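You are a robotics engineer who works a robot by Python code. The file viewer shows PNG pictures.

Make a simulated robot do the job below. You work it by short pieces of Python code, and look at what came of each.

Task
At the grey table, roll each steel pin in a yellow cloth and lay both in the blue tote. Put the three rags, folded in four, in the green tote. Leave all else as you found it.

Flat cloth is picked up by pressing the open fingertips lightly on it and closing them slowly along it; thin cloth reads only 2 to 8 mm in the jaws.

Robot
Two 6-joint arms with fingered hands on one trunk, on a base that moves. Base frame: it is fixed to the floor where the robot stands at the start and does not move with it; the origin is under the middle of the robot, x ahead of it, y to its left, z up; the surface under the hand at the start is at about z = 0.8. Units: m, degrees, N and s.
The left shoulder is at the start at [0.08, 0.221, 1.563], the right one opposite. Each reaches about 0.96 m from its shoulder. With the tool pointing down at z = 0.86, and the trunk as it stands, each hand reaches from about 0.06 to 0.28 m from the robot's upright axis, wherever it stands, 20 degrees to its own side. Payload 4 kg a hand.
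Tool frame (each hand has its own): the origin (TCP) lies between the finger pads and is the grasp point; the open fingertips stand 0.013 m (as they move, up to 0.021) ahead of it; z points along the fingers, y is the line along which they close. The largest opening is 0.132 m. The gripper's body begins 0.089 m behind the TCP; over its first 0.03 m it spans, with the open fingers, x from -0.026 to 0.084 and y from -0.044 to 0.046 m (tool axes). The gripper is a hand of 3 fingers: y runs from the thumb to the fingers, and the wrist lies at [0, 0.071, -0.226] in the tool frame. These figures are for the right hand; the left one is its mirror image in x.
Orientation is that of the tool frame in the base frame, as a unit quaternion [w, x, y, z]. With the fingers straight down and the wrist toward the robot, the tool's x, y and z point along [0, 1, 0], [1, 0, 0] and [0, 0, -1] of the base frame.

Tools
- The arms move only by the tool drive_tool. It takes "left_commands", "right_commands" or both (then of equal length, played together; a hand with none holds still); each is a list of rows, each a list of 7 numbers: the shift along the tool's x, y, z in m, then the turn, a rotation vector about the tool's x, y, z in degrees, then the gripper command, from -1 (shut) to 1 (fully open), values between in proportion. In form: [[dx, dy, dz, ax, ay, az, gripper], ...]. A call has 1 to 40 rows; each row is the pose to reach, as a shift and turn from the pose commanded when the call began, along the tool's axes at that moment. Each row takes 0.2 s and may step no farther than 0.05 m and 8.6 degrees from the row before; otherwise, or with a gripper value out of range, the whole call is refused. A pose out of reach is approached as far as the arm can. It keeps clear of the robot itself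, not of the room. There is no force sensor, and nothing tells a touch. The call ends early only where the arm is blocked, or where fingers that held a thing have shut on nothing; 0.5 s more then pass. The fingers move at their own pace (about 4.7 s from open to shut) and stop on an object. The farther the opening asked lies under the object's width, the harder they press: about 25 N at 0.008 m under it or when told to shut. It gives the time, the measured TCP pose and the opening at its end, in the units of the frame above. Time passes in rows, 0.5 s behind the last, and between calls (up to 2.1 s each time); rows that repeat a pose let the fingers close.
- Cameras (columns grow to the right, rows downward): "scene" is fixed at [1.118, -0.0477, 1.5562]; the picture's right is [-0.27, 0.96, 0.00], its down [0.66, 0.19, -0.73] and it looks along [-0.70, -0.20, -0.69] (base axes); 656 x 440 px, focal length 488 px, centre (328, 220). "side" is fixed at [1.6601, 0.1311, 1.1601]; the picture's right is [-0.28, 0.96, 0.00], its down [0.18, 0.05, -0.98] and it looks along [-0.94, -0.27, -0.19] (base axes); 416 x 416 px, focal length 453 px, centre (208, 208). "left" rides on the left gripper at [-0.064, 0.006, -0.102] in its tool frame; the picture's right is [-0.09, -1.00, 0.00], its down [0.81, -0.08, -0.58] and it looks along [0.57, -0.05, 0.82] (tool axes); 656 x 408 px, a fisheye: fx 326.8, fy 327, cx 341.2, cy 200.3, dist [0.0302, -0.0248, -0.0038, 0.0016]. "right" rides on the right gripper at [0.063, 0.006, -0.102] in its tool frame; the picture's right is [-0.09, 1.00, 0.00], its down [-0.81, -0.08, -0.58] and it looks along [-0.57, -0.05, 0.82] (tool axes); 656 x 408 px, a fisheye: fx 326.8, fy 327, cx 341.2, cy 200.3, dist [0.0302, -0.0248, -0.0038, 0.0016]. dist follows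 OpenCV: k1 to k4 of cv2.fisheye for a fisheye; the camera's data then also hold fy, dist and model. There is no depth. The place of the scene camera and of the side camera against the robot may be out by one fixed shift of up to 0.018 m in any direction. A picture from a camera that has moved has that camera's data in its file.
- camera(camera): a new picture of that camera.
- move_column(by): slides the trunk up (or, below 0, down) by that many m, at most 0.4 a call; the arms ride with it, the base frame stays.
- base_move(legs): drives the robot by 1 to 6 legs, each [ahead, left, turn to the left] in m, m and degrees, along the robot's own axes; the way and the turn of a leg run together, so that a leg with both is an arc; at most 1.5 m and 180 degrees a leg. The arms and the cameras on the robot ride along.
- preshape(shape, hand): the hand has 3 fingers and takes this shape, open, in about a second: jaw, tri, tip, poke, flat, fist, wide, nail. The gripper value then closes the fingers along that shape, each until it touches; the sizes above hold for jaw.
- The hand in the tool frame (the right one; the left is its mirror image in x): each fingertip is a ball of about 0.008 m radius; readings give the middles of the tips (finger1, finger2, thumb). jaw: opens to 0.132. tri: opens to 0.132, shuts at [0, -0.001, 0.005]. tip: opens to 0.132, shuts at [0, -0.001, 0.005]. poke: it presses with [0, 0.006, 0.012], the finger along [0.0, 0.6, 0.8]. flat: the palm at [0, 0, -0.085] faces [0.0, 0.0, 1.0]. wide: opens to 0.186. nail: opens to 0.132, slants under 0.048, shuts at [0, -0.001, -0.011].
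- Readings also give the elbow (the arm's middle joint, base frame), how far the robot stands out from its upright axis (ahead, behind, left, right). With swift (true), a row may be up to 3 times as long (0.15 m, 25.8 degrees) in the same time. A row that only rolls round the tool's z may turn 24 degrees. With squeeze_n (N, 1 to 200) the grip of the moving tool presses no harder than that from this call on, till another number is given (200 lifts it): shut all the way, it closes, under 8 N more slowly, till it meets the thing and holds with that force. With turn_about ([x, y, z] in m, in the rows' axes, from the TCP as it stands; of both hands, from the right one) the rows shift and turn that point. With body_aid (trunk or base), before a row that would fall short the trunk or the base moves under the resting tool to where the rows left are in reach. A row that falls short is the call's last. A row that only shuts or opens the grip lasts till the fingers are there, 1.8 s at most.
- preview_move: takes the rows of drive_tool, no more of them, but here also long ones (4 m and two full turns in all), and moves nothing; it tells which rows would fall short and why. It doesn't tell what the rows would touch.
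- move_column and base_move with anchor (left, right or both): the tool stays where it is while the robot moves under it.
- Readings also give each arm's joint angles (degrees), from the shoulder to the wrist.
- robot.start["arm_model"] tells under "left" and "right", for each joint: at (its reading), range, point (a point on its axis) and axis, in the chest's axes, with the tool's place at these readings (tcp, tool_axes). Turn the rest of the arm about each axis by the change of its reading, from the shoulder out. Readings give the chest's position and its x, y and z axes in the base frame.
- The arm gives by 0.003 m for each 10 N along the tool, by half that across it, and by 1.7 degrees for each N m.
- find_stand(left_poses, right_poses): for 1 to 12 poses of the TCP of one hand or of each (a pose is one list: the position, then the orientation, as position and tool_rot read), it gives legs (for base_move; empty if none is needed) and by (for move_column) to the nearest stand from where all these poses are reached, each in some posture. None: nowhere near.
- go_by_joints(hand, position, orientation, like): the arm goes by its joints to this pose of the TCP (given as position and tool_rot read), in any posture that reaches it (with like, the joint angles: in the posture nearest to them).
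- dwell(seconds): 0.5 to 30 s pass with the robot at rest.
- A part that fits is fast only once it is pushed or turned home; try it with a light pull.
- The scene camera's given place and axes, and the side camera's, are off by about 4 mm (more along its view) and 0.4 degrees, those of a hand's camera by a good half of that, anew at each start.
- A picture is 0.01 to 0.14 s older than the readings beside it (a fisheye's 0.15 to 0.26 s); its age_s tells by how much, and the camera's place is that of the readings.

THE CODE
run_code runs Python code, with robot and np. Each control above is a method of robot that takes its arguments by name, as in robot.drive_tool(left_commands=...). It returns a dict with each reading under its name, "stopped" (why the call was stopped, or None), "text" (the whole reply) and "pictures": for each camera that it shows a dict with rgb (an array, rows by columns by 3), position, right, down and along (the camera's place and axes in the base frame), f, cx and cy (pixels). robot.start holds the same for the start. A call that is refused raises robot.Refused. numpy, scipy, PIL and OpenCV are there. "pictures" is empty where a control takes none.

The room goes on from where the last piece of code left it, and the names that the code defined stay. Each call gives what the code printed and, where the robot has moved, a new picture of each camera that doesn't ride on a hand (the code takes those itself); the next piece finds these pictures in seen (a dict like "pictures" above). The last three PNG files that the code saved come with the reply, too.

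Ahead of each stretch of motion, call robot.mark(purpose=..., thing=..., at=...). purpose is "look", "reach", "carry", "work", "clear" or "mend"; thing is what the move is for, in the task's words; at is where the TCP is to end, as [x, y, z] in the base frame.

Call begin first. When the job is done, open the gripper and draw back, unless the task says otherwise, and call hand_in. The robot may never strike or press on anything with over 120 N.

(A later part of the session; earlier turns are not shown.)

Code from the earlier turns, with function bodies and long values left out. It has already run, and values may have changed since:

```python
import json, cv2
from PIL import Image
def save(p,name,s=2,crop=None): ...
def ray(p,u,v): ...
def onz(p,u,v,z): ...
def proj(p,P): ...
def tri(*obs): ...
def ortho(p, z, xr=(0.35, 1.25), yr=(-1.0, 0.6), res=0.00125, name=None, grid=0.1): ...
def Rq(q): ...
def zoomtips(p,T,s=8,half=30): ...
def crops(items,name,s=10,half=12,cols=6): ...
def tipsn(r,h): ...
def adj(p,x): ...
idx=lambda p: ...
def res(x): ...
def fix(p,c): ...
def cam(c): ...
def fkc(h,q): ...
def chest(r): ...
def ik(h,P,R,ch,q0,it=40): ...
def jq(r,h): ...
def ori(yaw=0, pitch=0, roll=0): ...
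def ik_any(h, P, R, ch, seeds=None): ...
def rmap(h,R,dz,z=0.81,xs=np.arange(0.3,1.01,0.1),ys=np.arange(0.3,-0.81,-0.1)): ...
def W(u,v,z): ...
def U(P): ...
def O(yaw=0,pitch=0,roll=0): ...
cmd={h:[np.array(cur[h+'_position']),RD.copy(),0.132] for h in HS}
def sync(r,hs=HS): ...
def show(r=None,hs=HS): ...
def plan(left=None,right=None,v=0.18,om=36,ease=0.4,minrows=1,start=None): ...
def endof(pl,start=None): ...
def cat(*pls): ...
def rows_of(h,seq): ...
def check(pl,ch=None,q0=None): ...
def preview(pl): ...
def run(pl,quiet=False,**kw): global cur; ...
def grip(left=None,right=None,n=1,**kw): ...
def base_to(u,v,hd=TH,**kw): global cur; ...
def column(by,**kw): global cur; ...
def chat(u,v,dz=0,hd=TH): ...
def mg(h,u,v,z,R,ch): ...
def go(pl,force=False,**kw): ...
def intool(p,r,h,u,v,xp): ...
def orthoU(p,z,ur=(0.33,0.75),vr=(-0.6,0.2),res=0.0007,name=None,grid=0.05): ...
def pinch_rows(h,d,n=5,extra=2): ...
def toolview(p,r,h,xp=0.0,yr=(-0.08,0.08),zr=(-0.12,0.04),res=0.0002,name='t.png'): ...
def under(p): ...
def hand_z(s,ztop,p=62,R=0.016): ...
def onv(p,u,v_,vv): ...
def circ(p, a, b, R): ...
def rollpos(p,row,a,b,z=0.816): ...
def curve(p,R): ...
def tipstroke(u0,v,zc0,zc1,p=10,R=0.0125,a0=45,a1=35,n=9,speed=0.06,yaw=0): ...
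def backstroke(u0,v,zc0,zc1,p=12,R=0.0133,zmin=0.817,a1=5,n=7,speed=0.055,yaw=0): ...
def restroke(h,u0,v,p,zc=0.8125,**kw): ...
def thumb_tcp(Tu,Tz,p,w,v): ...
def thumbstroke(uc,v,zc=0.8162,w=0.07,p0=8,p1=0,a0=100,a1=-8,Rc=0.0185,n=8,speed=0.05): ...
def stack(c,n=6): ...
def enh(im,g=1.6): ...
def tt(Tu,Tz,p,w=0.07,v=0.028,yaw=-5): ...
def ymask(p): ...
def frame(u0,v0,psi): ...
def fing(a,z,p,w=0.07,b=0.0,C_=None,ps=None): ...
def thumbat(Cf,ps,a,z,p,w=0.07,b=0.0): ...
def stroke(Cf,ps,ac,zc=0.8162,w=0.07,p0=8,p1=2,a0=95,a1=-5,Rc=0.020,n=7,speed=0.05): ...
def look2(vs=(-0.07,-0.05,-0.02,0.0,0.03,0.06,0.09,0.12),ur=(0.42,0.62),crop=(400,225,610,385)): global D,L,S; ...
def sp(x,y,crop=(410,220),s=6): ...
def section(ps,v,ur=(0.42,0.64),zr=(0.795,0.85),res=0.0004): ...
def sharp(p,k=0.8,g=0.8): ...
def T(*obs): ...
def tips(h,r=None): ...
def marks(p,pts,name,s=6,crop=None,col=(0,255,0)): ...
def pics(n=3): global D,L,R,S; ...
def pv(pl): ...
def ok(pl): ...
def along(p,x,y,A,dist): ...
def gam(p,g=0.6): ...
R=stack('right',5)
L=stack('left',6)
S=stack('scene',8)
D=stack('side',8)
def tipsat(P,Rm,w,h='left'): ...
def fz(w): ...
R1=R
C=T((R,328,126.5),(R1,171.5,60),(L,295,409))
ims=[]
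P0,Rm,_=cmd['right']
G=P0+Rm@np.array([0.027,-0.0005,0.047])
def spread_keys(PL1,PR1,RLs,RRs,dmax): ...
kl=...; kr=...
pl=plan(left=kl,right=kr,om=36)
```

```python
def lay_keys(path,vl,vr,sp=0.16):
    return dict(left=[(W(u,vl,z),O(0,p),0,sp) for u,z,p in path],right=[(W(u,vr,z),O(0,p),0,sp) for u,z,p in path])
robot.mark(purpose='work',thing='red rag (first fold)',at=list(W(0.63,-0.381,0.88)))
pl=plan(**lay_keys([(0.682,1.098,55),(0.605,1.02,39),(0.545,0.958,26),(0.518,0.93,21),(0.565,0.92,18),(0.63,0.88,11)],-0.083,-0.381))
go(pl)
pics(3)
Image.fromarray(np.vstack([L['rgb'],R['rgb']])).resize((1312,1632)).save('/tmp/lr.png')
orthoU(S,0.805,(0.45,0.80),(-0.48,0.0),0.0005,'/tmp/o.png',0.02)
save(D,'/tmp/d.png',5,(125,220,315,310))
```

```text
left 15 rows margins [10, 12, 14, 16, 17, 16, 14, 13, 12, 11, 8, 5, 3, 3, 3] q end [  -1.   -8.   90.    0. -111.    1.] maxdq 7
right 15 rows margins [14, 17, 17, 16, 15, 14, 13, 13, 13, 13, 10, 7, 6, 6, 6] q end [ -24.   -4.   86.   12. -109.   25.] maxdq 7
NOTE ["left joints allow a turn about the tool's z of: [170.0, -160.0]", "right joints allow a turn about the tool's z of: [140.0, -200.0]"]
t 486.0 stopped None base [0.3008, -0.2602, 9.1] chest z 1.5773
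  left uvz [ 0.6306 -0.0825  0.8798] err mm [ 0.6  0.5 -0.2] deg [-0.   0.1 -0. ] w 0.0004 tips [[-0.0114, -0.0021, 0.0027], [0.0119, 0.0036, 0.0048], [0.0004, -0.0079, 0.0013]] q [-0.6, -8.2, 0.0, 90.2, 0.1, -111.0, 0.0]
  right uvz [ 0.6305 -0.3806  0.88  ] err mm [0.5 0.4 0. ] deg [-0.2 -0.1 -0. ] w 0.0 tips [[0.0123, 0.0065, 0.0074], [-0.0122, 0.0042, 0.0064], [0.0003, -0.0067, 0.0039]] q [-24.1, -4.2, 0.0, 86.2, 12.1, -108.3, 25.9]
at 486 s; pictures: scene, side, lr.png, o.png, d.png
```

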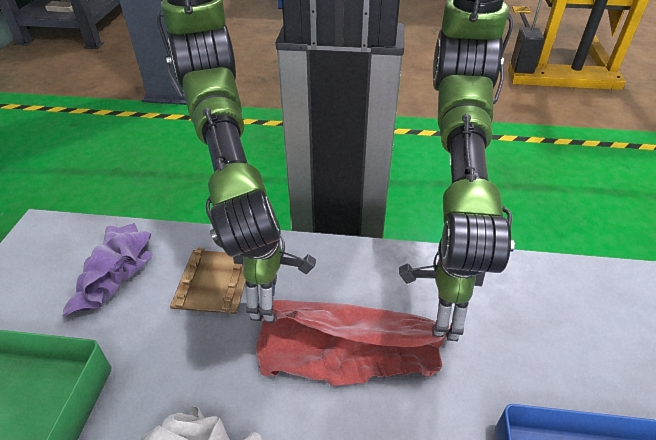

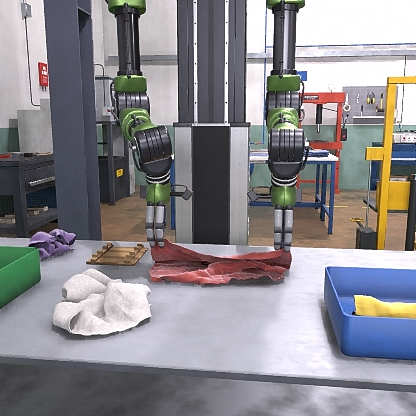

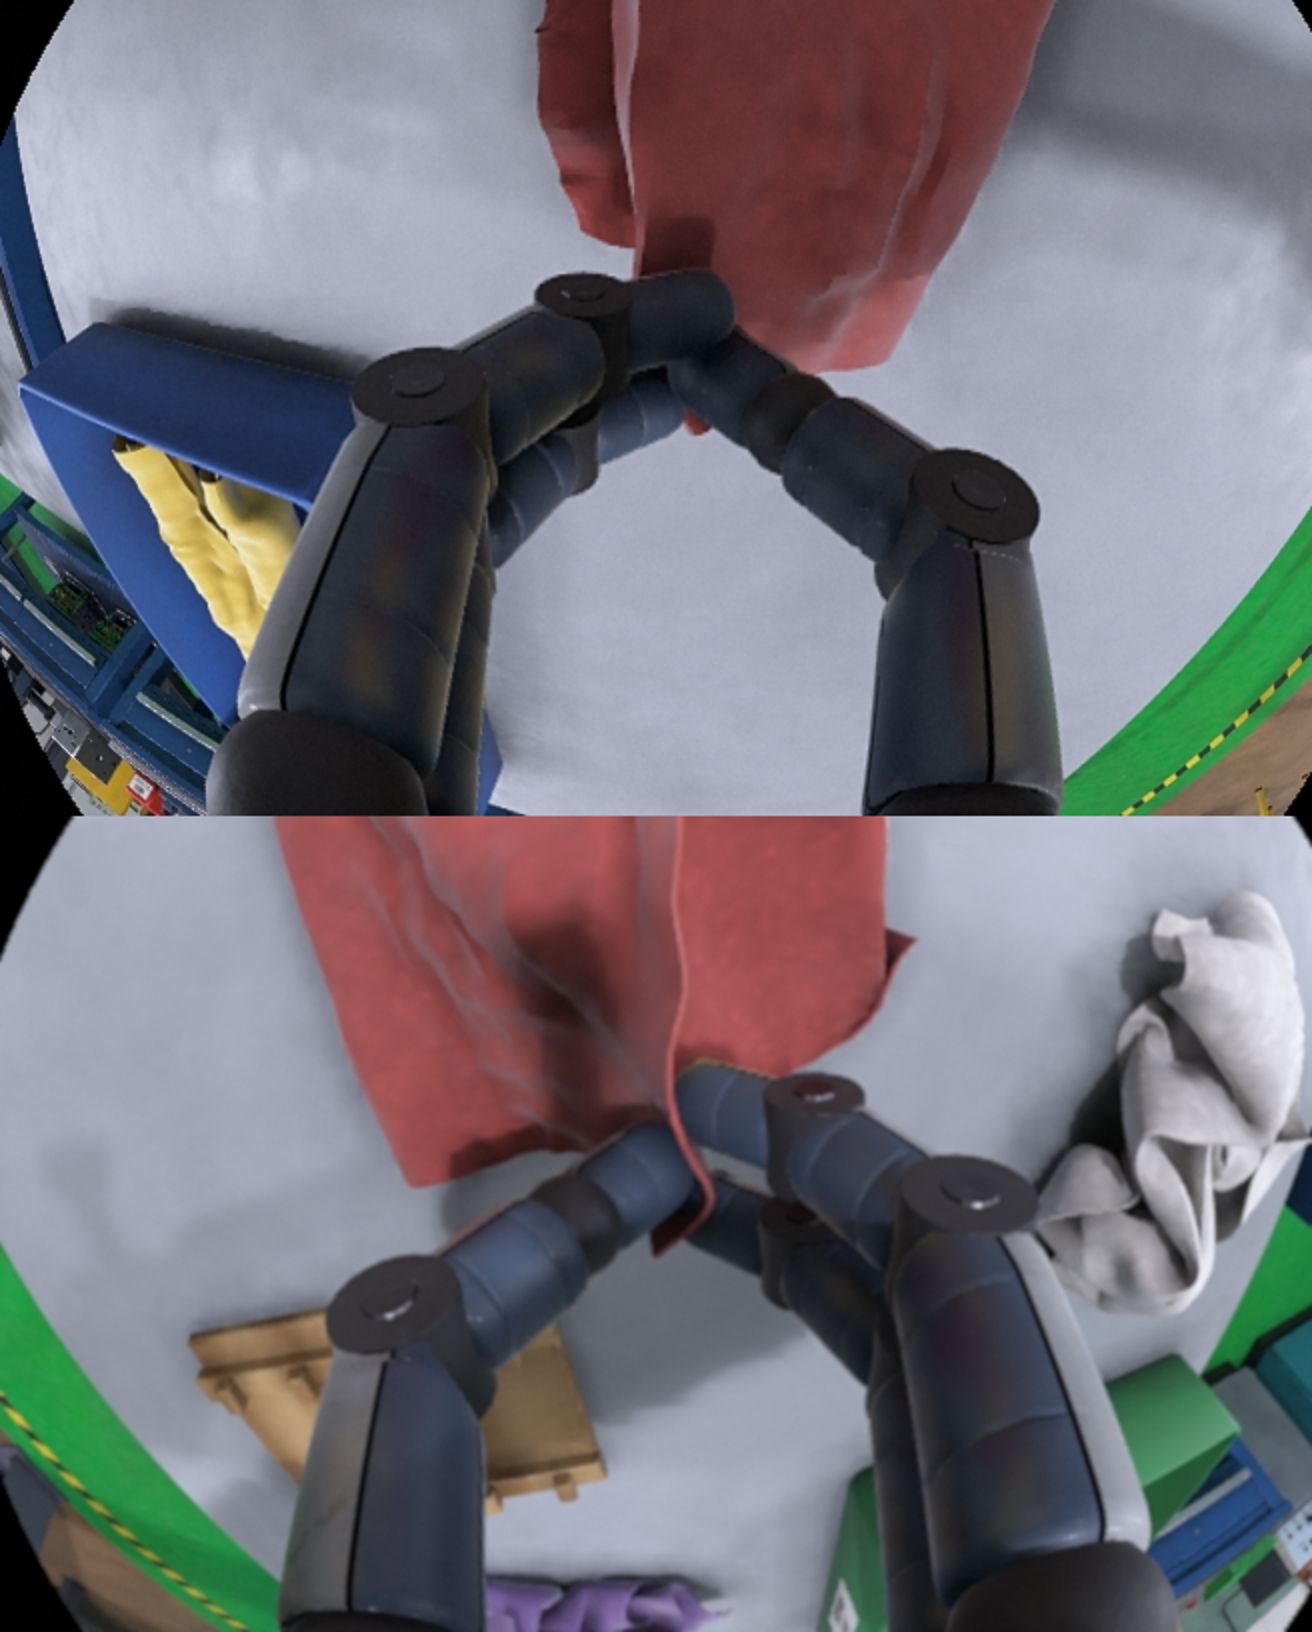

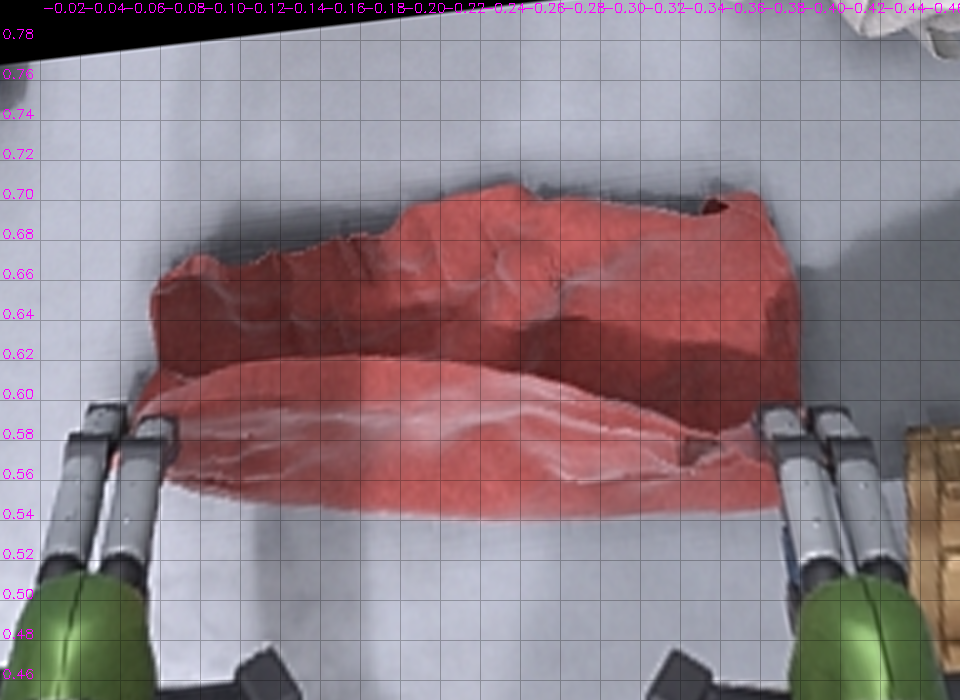

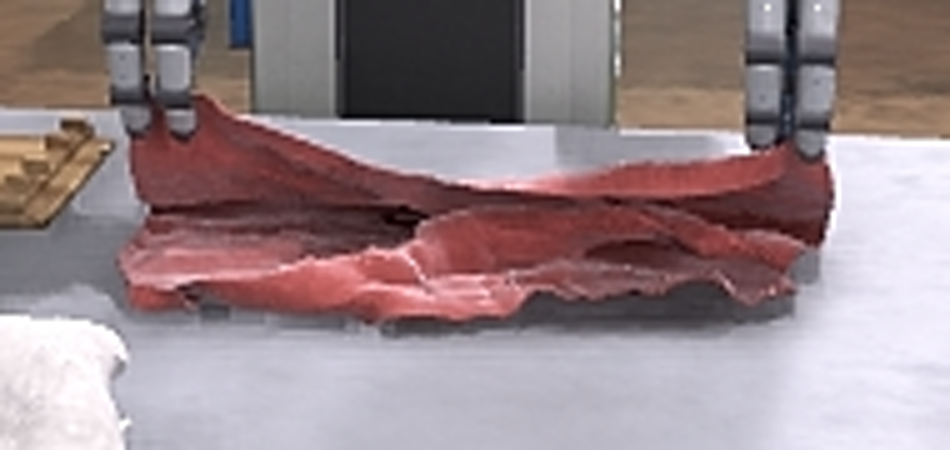

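```python
T((L,290,115),(D,283.5,278));T((L,444,181),(D,289.5,268));T((R,206,185),(S,263,302))
T((R,457,61.5),(S,277,377))
save(gam(L,0.7),'/tmp/l.png',5,(240,0,480,200))
save(stack('scene',6),'/tmp/s.png',6,(245,290,460,400))
```

```text
[ 0.67   -0.0802  0.815 ] [0.0015 0.0015]
[ 0.5775 -0.0586  0.811 ] [0.0026 0.0026]
[ 0.5608 -0.4063  0.8143] [0.0006 0.0006]
[ 0.7112 -0.3516  0.8193] [0.0018 0.0018]
at 486 s; pictures: l.png, s.png
```

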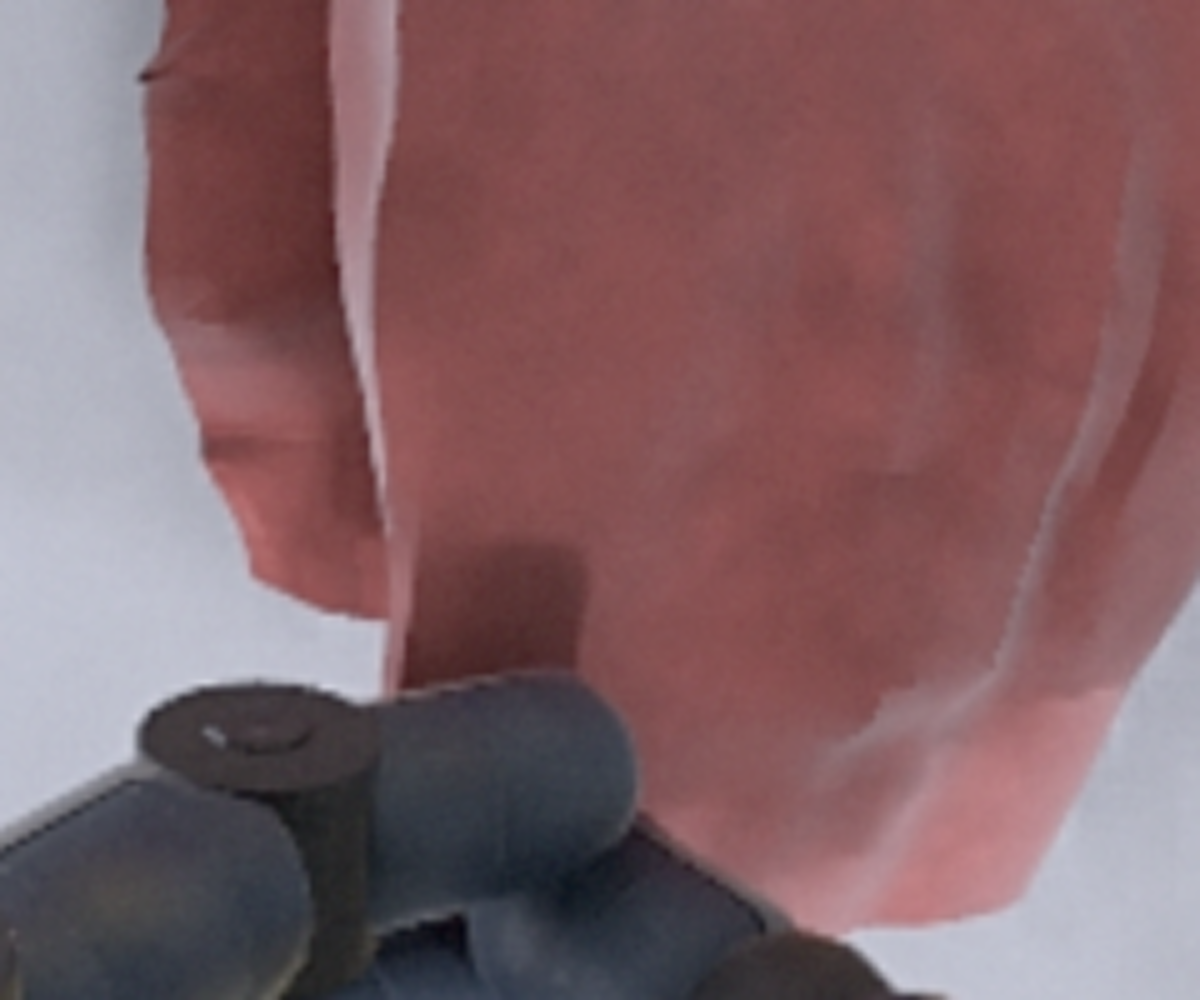

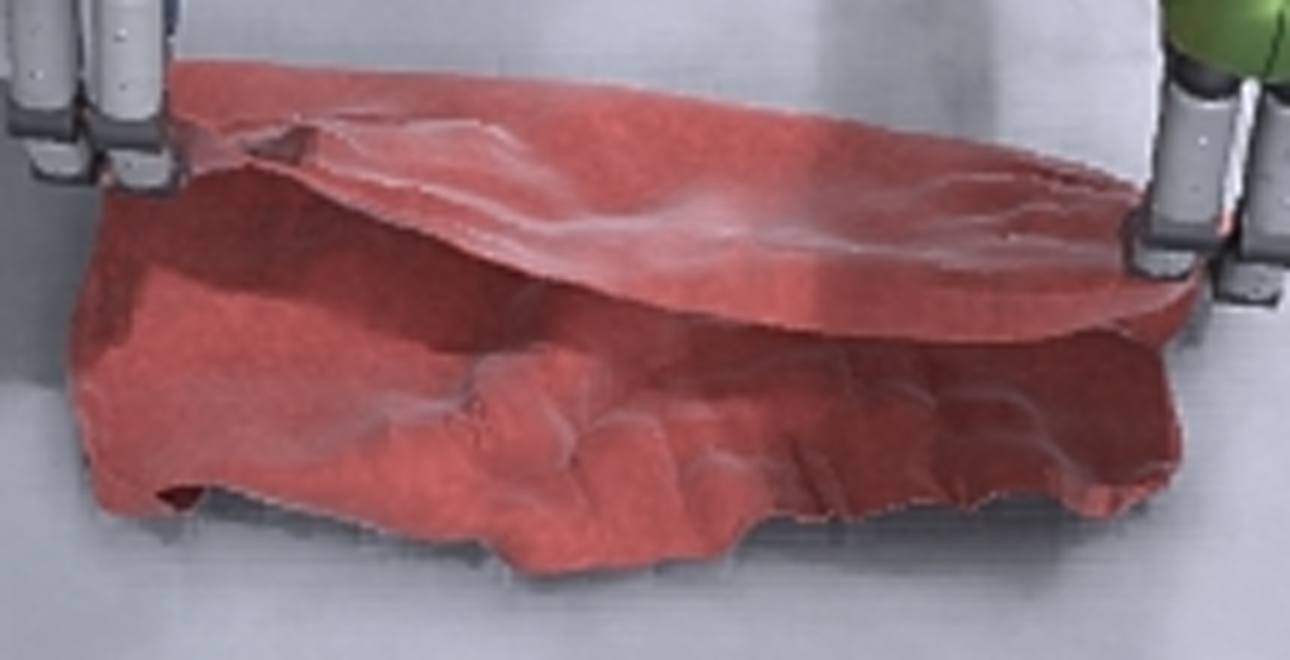

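```python
robot.mark(purpose='mend',thing='red rag (ruck in lower half)',at=list(W(0.42,-0.383,0.862)))
pl=plan(**lay_keys([(0.57,0.912,17),(0.49,0.895,14),(0.42,0.862,9)],-0.081,-0.383,0.17))
go(pl)
pics(3)
orthoU(S,0.805,(0.40,0.78),(-0.48,0.0),0.0005,'/tmp/o.png',0.02)
save(D,'/tmp/d.png',5,(125,220,315,310))
```

```text
left 9 rows margins [3, 3, 6, 7, 9, 10, 12, 13, 14] q end [  -1.  -36.  106.    0. -101.    0.] maxdq 7
right 9 rows margins [6, 6, 8, 9, 12, 14, 17, 20, 20] q end [-51. -28. 102.  24. -94.  49.] maxdq 7
NOTE ["left joints allow a turn about the tool's z of: [140.0, -20.0]", "right joints allow a turn about the tool's z of: [90.0, -240.0]"]
t 489.1 stopped None base [0.3008, -0.2602, 9.1] chest z 1.5773
  left uvz [ 0.4201 -0.08    0.8618] err mm [ 0.1  1.  -0.2] deg [-0.1 -0.  -0. ] w 0.0004 tips [[-0.0114, -0.0021, 0.0027], [0.0119, 0.0036, 0.0048], [0.0004, -0.0079, 0.0013]] q [0.7, -36.0, 0.0, 105.4, -0.6, -100.4, -1.3]
  right uvz [ 0.4193 -0.3828  0.8619] err mm [-0.7  0.2 -0.1] deg [-0.2 -0.1 -0.2] w 0.0 tips [[0.0123, 0.0065, 0.0074], [-0.0122, 0.0042, 0.0064], [0.0003, -0.0067, 0.0039]] q [-51.3, -27.3, 0.0, 101.3, 23.8, -93.9, 49.5]
at 489 s; pictures: scene, side, o.png, d.png
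```

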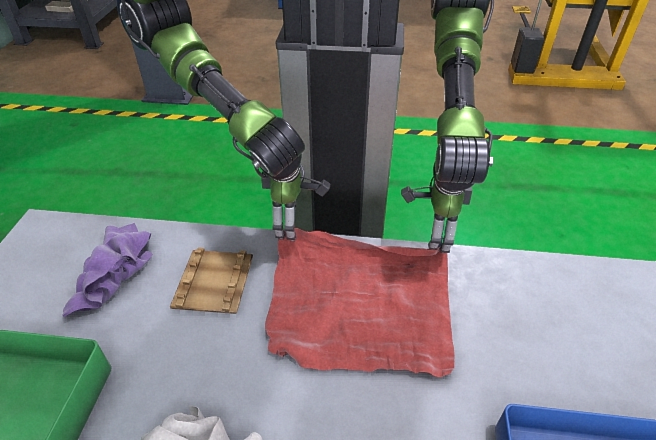

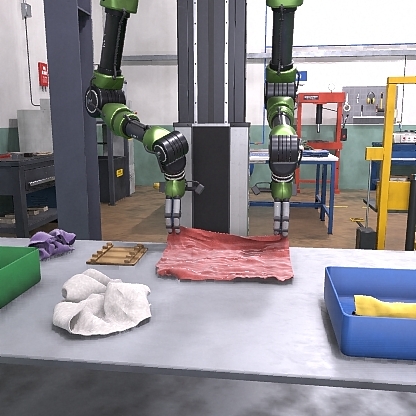

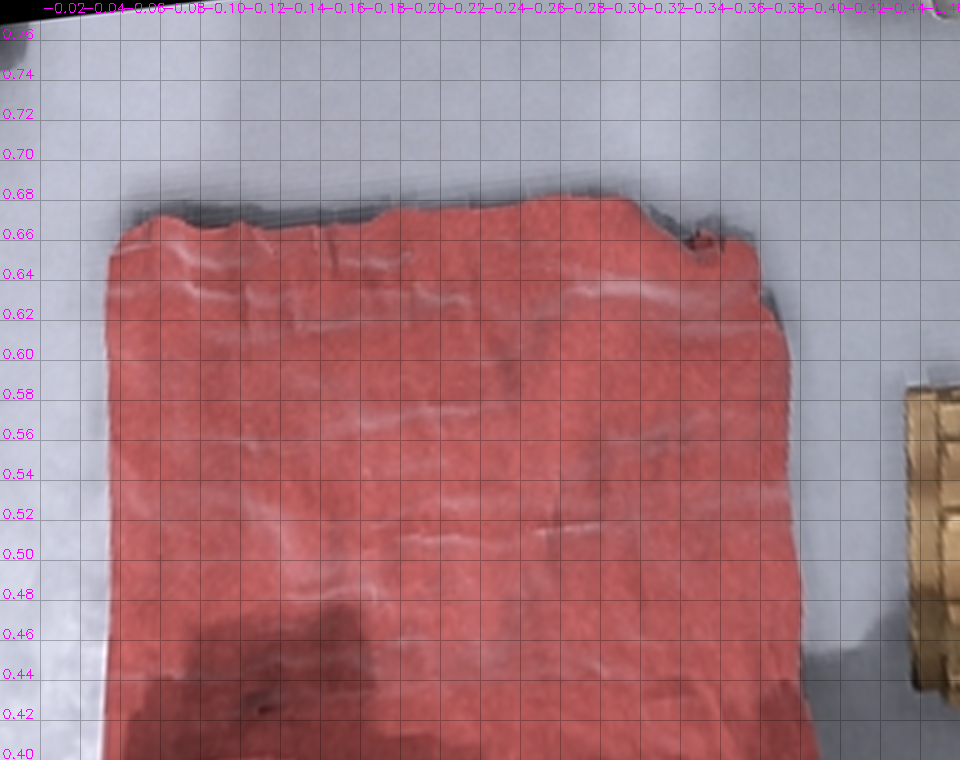

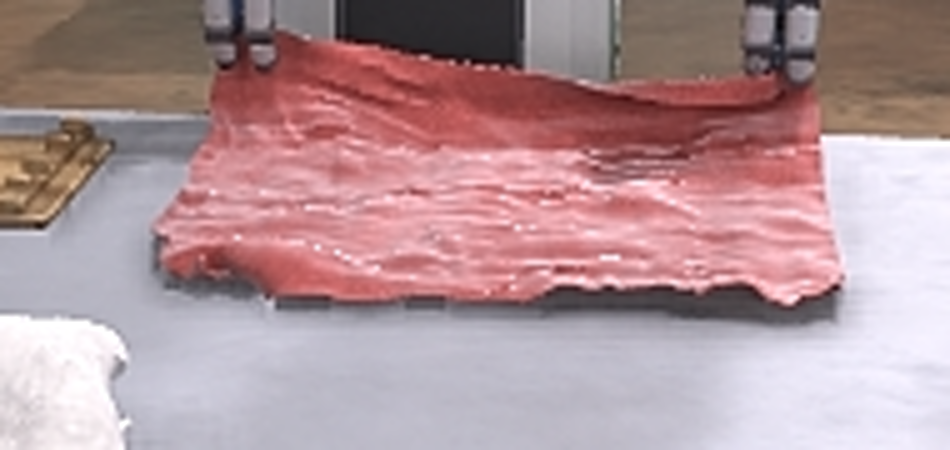

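```python
robot.mark(purpose='work',thing='red rag (first fold)',at=list(W(0.66,-0.375,0.828)))
pl=plan(**lay_keys([(0.465,0.897,15),(0.535,0.922,19),(0.60,0.888,12),(0.643,0.85,6),(0.66,0.828,3)],-0.075,-0.375,0.15))
go(pl)
pics(3)
Image.fromarray(np.vstack([L['rgb'],R['rgb']])).resize((1312,1632)).save('/tmp/lr.png')
orthoU(S,0.81,(0.45,0.75),(-0.48,0.0),0.0005,'/tmp/o.png',0.02)
save(D,'/tmp/d.png',5,(125,220,315,310))
```

```text
left 12 rows margins [14, 13, 13, 11, 9, 7, 4, 3, 3, 4, 6, 7] q end [   0.    5.   65.   -1. -108.   -1.] maxdq 10
right 12 rows margins [20, 18, 16, 14, 11, 9, 7, 6, 6, 8, 9, 10] q end [ -21.    9.   60.   13. -104.   21.] maxdq 11
NOTE ["left joints allow a turn about the tool's z of: [170.0, -170.0]", "right joints allow a turn about the tool's z of: [140.0, -200.0]"]
t 492.1 stopped None base [0.3008, -0.2602, 9.1] chest z 1.5773
  left uvz [ 0.6602 -0.0741  0.8277] err mm [ 0.2  0.9 -0.3] deg [ 0.1  0.1 -0. ] w 0.0004 tips [[-0.0114, -0.0021, 0.0027], [0.0119, 0.0036, 0.0048], [0.0004, -0.0079, 0.0013]] q [0.6, 5.0, 0.0, 65.6, -0.8, -107.6, -1.1]
  right uvz [ 0.6597 -0.3748  0.8283] err mm [-0.3  0.2  0.3] deg [-0.2  0.1  0.1] w 0.0 tips [[0.0123, 0.0065, 0.0074], [-0.0122, 0.0042, 0.0064], [0.0003, -0.0067, 0.0039]] q [-21.2, 9.0, 0.0, 60.5, 13.1, -104.2, 21.0]
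at 492 s; pictures: scene, side, lr.png, o.png, d.png
```

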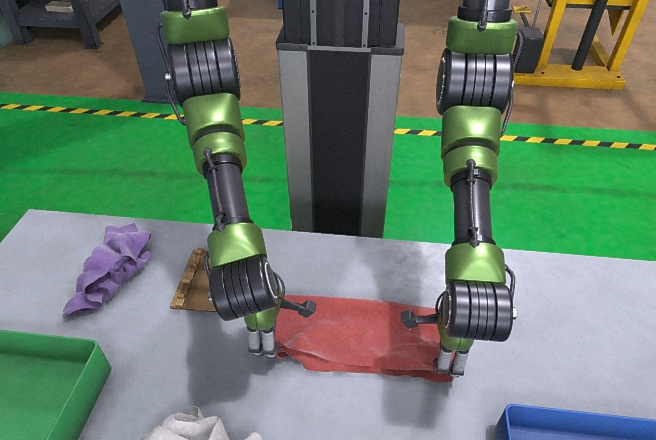

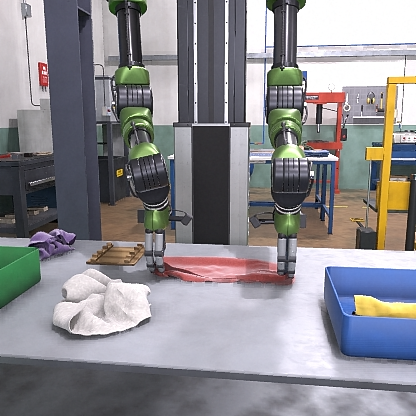

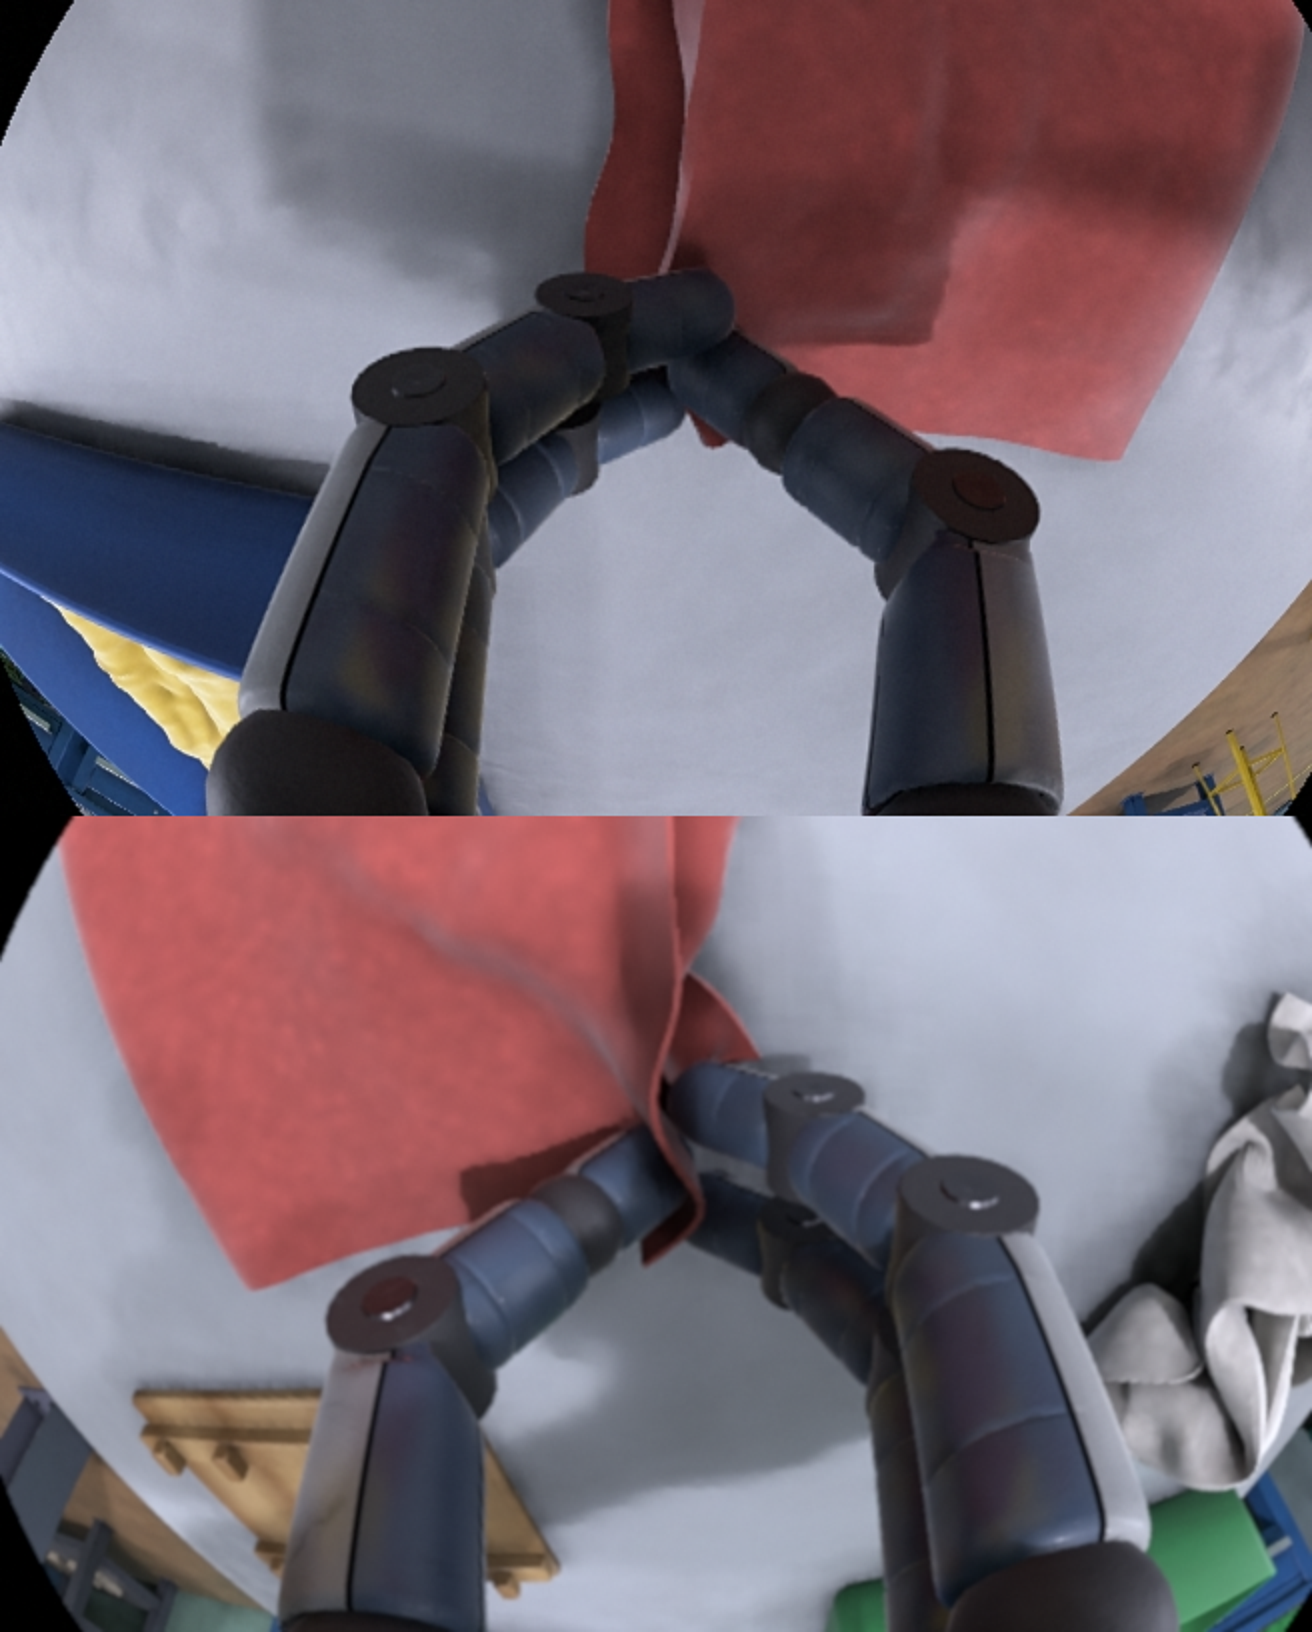

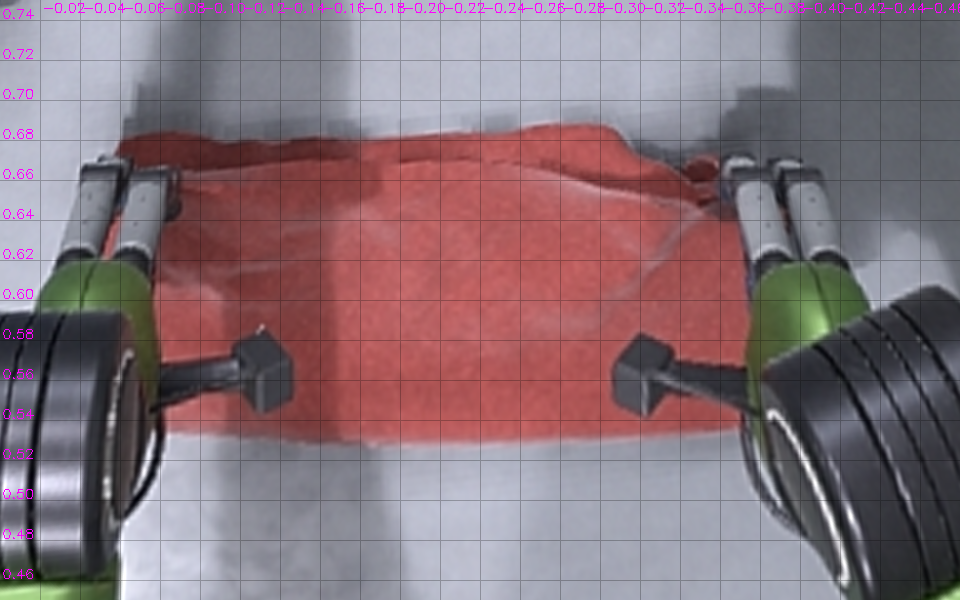

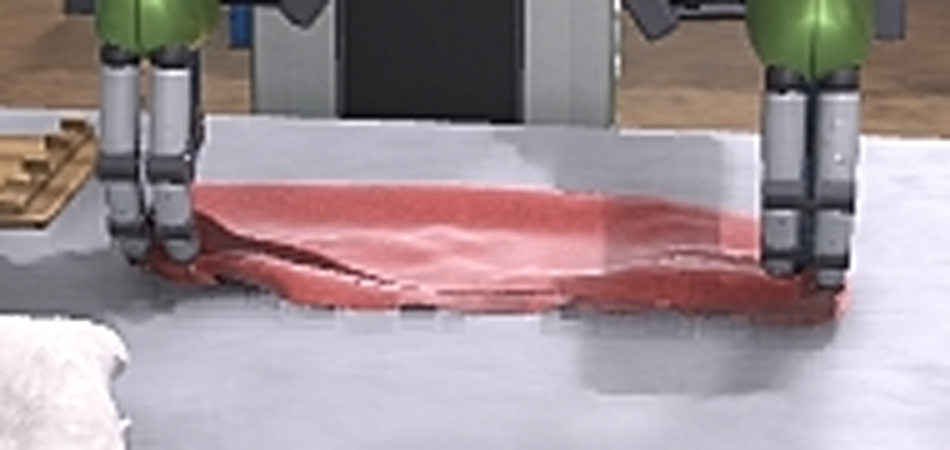

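```python
robot.mark(purpose='clear',thing='red rag (first fold)',at=list(W(0.71,-0.375,0.84)))
rows={}
for h,v in (('left',-0.075),('right',-0.375)):
    k=[(0.665,0.825,3,0.0),(0.669,0.824,2,0.028),(0.672,0.824,2,0.028),(0.677,0.824,2,0.028),(0.684,0.8245,2,0.028),(0.695,0.825,2,0.028),(0.708,0.828,3,0.028),(0.715,0.838,5,0.028)]
    rows[h]=[(W(u,v,z),O(0,p),w) for u,z,p,w in k]
pl2=plan(left=[(W(0.705,-0.072,0.865),O(18,9),0.026),(W(0.665,-0.07,0.862),O(60,2),0.026),(W(0.635,-0.075,0.842),O(90,0),0.026)],
         right=[(W(0.70,-0.39,0.875),O(0,11),0.028),(W(0.63,-0.51,0.915),O(0,19),0.028),(W(0.57,-0.60,0.92),O(0,20),0.028)],om=38,ease=0.3,start={h:rows[h][-1] for h in rows})
go({h:rows[h]+pl2[h] for h in rows})
pics(3)
save(L,'/tmp/l.png',2)
a=orthoU(S,0.806,(0.50,0.74),(-0.44,-0.0),0.0005,None,0.02);b=orthoU(L,0.806,(0.50,0.74),(-0.44,-0.0),0.0005,None,0.02)
Image.fromarray(np.vstack([a,b])).save('/tmp/o.png')
save(D,'/tmp/d.png',5,(125,220,315,310))
```

```text
left 22 rows margins [7, 7, 7, 8, 8, 9, 9, 9, 8, 6, 6, 6, 7, 7, 8, 10, 12, 15, 18, 22, 26, 28] q end [ 14.  -8.  82.  38. -87.  69.] maxdq 7
right 22 rows margins [11, 11, 11, 11, 12, 13, 13, 12, 11, 9, 7, 6, 5, 4, 4, 5, 6, 6, 7, 8, 9, 9] q end [  21.  -23.  109.   -7. -105.  -21.] maxdq 8
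NOTE ["left joints allow a turn about the tool's z of: [260.0, -80.0]", "right joints allow a turn about the tool's z of: [90.0, -130.0]"]
t 497.8 stopped None base [0.3008, -0.2602, 9.1] chest z 1.5773
  left uvz [ 0.6352 -0.0742  0.8419] err mm [ 0.2  0.8 -0.1] deg [ 0.   0.1 -0.1] w 0.0259 tips [[-0.0116, 0.0216, 0.0048], [0.0125, 0.0209, 0.0046], [-0.0005, -0.0219, 0.0037]] q [14.3, -7.4, 0.0, 81.1, 38.5, -86.7, 68.3]
  right uvz [ 0.5699 -0.5995  0.9201] err mm [-0.1  0.5  0.1] deg [0.  0.1 0.1] w 0.0292 tips [[0.0119, 0.0225, 0.0053], [-0.0114, 0.0232, 0.0054], [0.0005, -0.0235, 0.0043]] q [19.9, -22.7, 0.0, 109.0, -6.8, -105.2, -20.1]
at 498 s; pictures: scene, side, l.png, o.png, d.png
```

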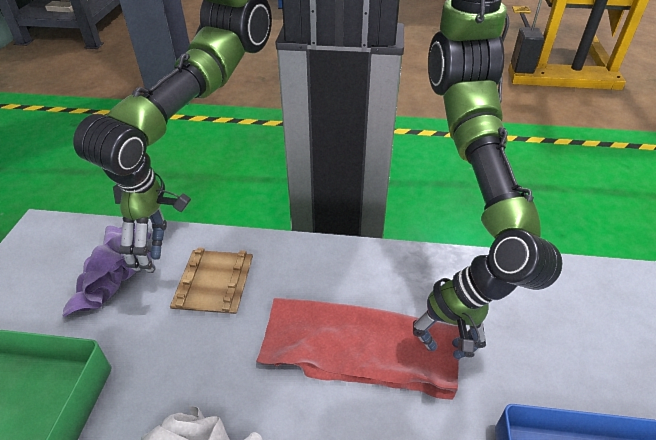

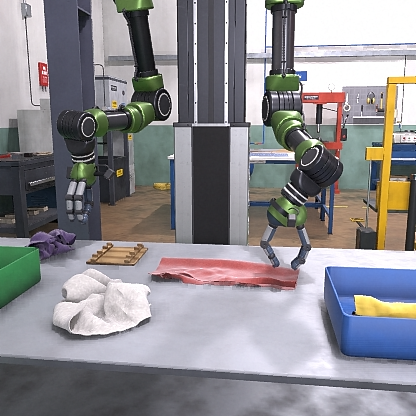

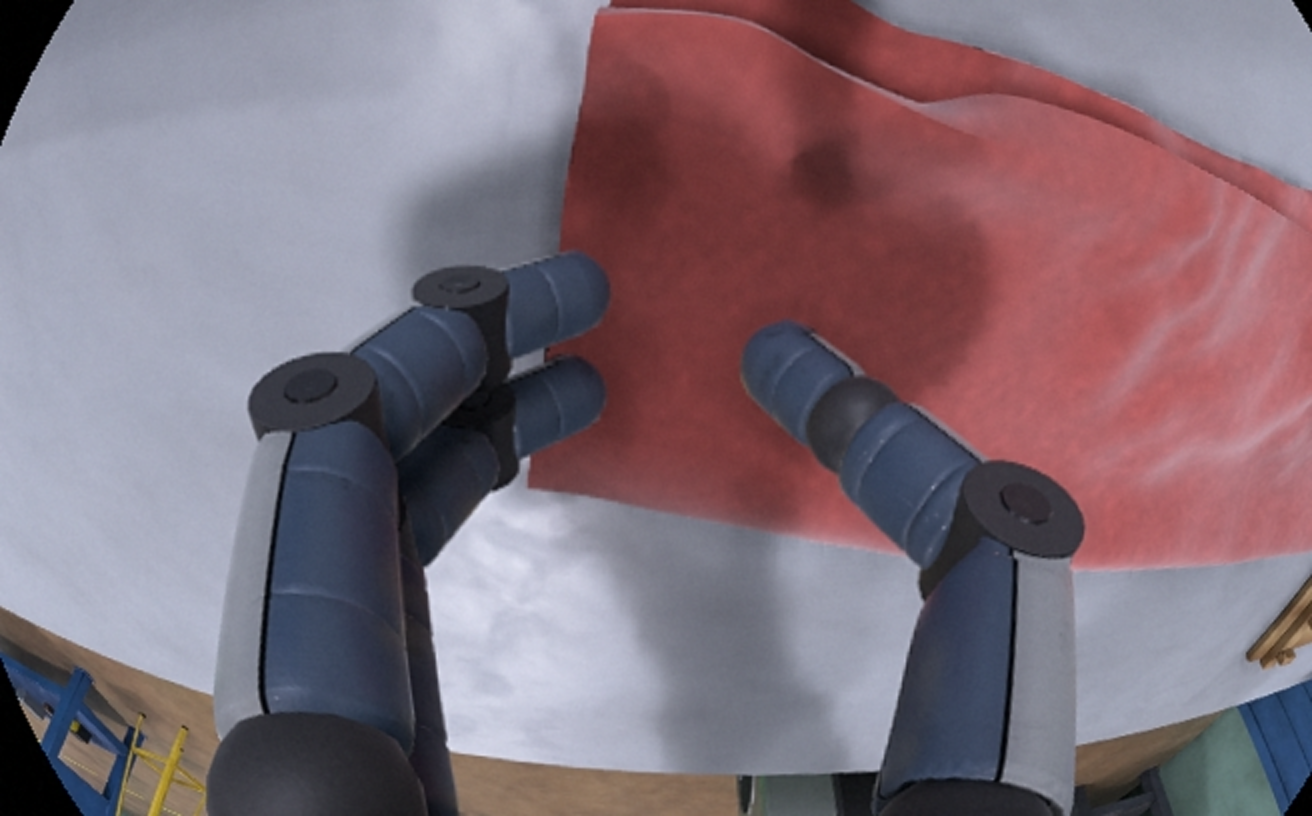

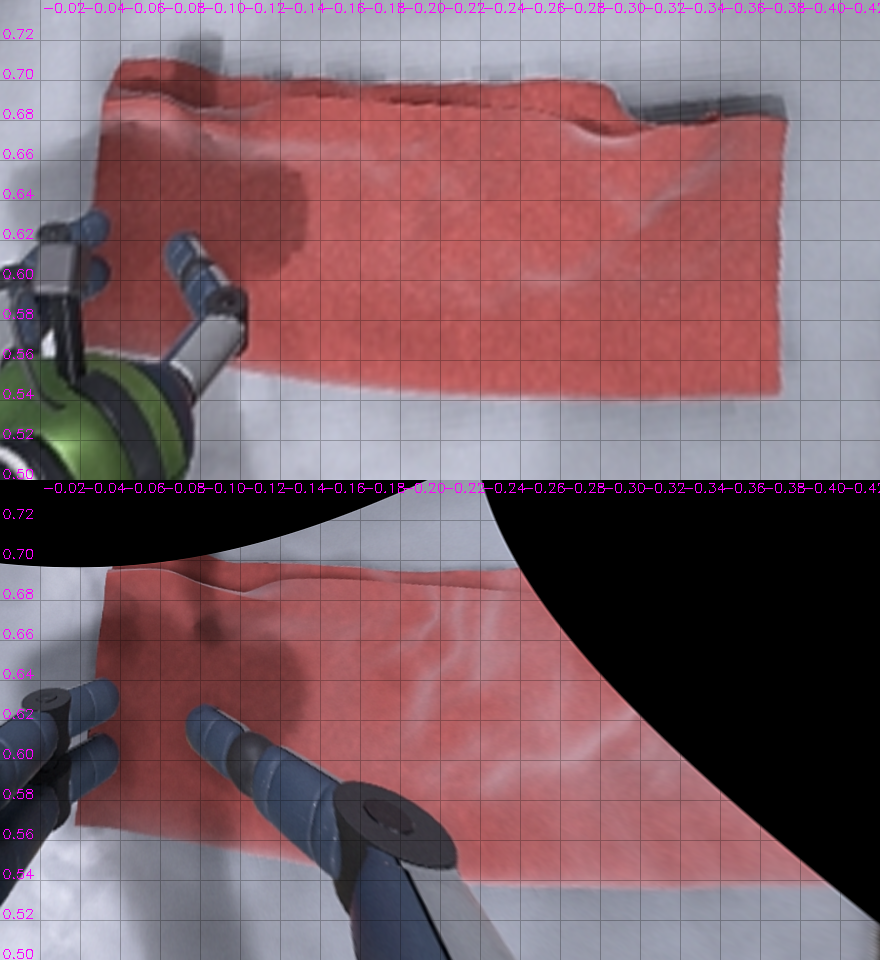

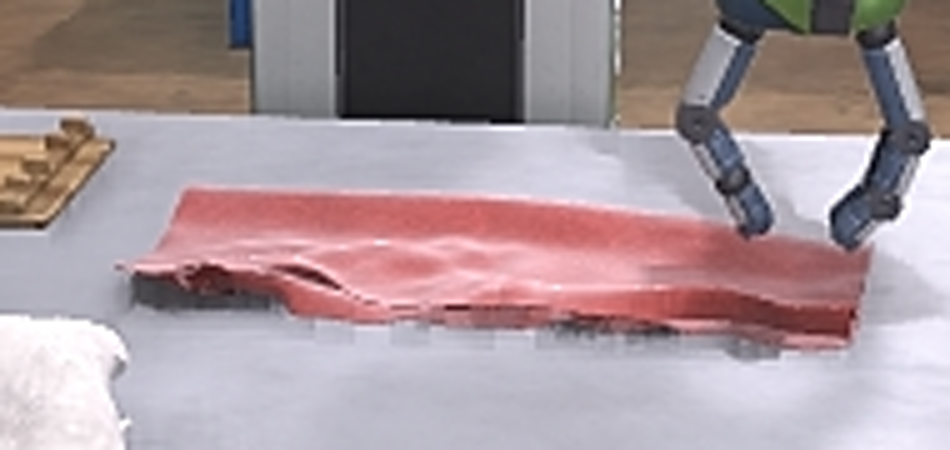

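```python
robot.mark(purpose='reach',thing='red rag (left end, second fold)',at=list(W(0.659,-0.076,0.8135)))
pl=plan(left=[(W(0.657,-0.076,0.83),O(84,0),0.028,0.08),(W(0.659,-0.077,0.8135),O(83,0),0.028,0.05)])
go(pl,quiet=True)
robot.mark(purpose='work',thing='red rag (second fold)',at=list(W(0.655,-0.113,0.866)))
run({'left':pinch_rows('left',W(-0.0017,-0.014,0),5,1)},squeeze_n=20,quiet=True)
pl=plan(left=[(W(0.657,-0.096,0.836),O(83,0),0,0.06),(W(0.655,-0.113,0.866),O(84,0),0,0.08)])
go(pl)
pics(3)
save(gam(L,0.7),'/tmp/l.png',2)
save(S,'/tmp/s.png',4,(240,250,510,430))
save(D,'/tmp/d.png',9,(215,215,315,305))
```

```text
left 6 rows margins [28, 27, 27, 28, 29, 29] q end [ 12.  -1.  69.  37. -85.  61.] maxdq 4
NOTE ["left joints allow a turn about the tool's z of: [250.0, -90.0]"]
NOTE ["left joints allow a turn about the tool's z of: [250.0, -90.0]"]
left 7 rows margins [30, 29, 28, 27, 26, 26, 26] q end [  6.  -6.  84.  39. -89.  73.] maxdq 3
NOTE ["left joints allow a turn about the tool's z of: [70.0, -80.0]"]
t 503.2 stopped None base [0.3008, -0.2602, 9.1] chest z 1.5773
  left uvz [ 0.6552 -0.1128  0.8656] err mm [ 0.2  0.2 -0.4] deg [-0.3  0.3  0.2] w 0.0 tips [[-0.0118, 0.0021, 0.0036], [0.0122, 0.0067, 0.0048], [0.0005, -0.0032, 0.0022]] q [6.6, -5.7, 0.0, 83.5, 39.1, -89.1, 72.4]
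at 503 s; pictures: scene, side, l.png, s.png, d.png
```

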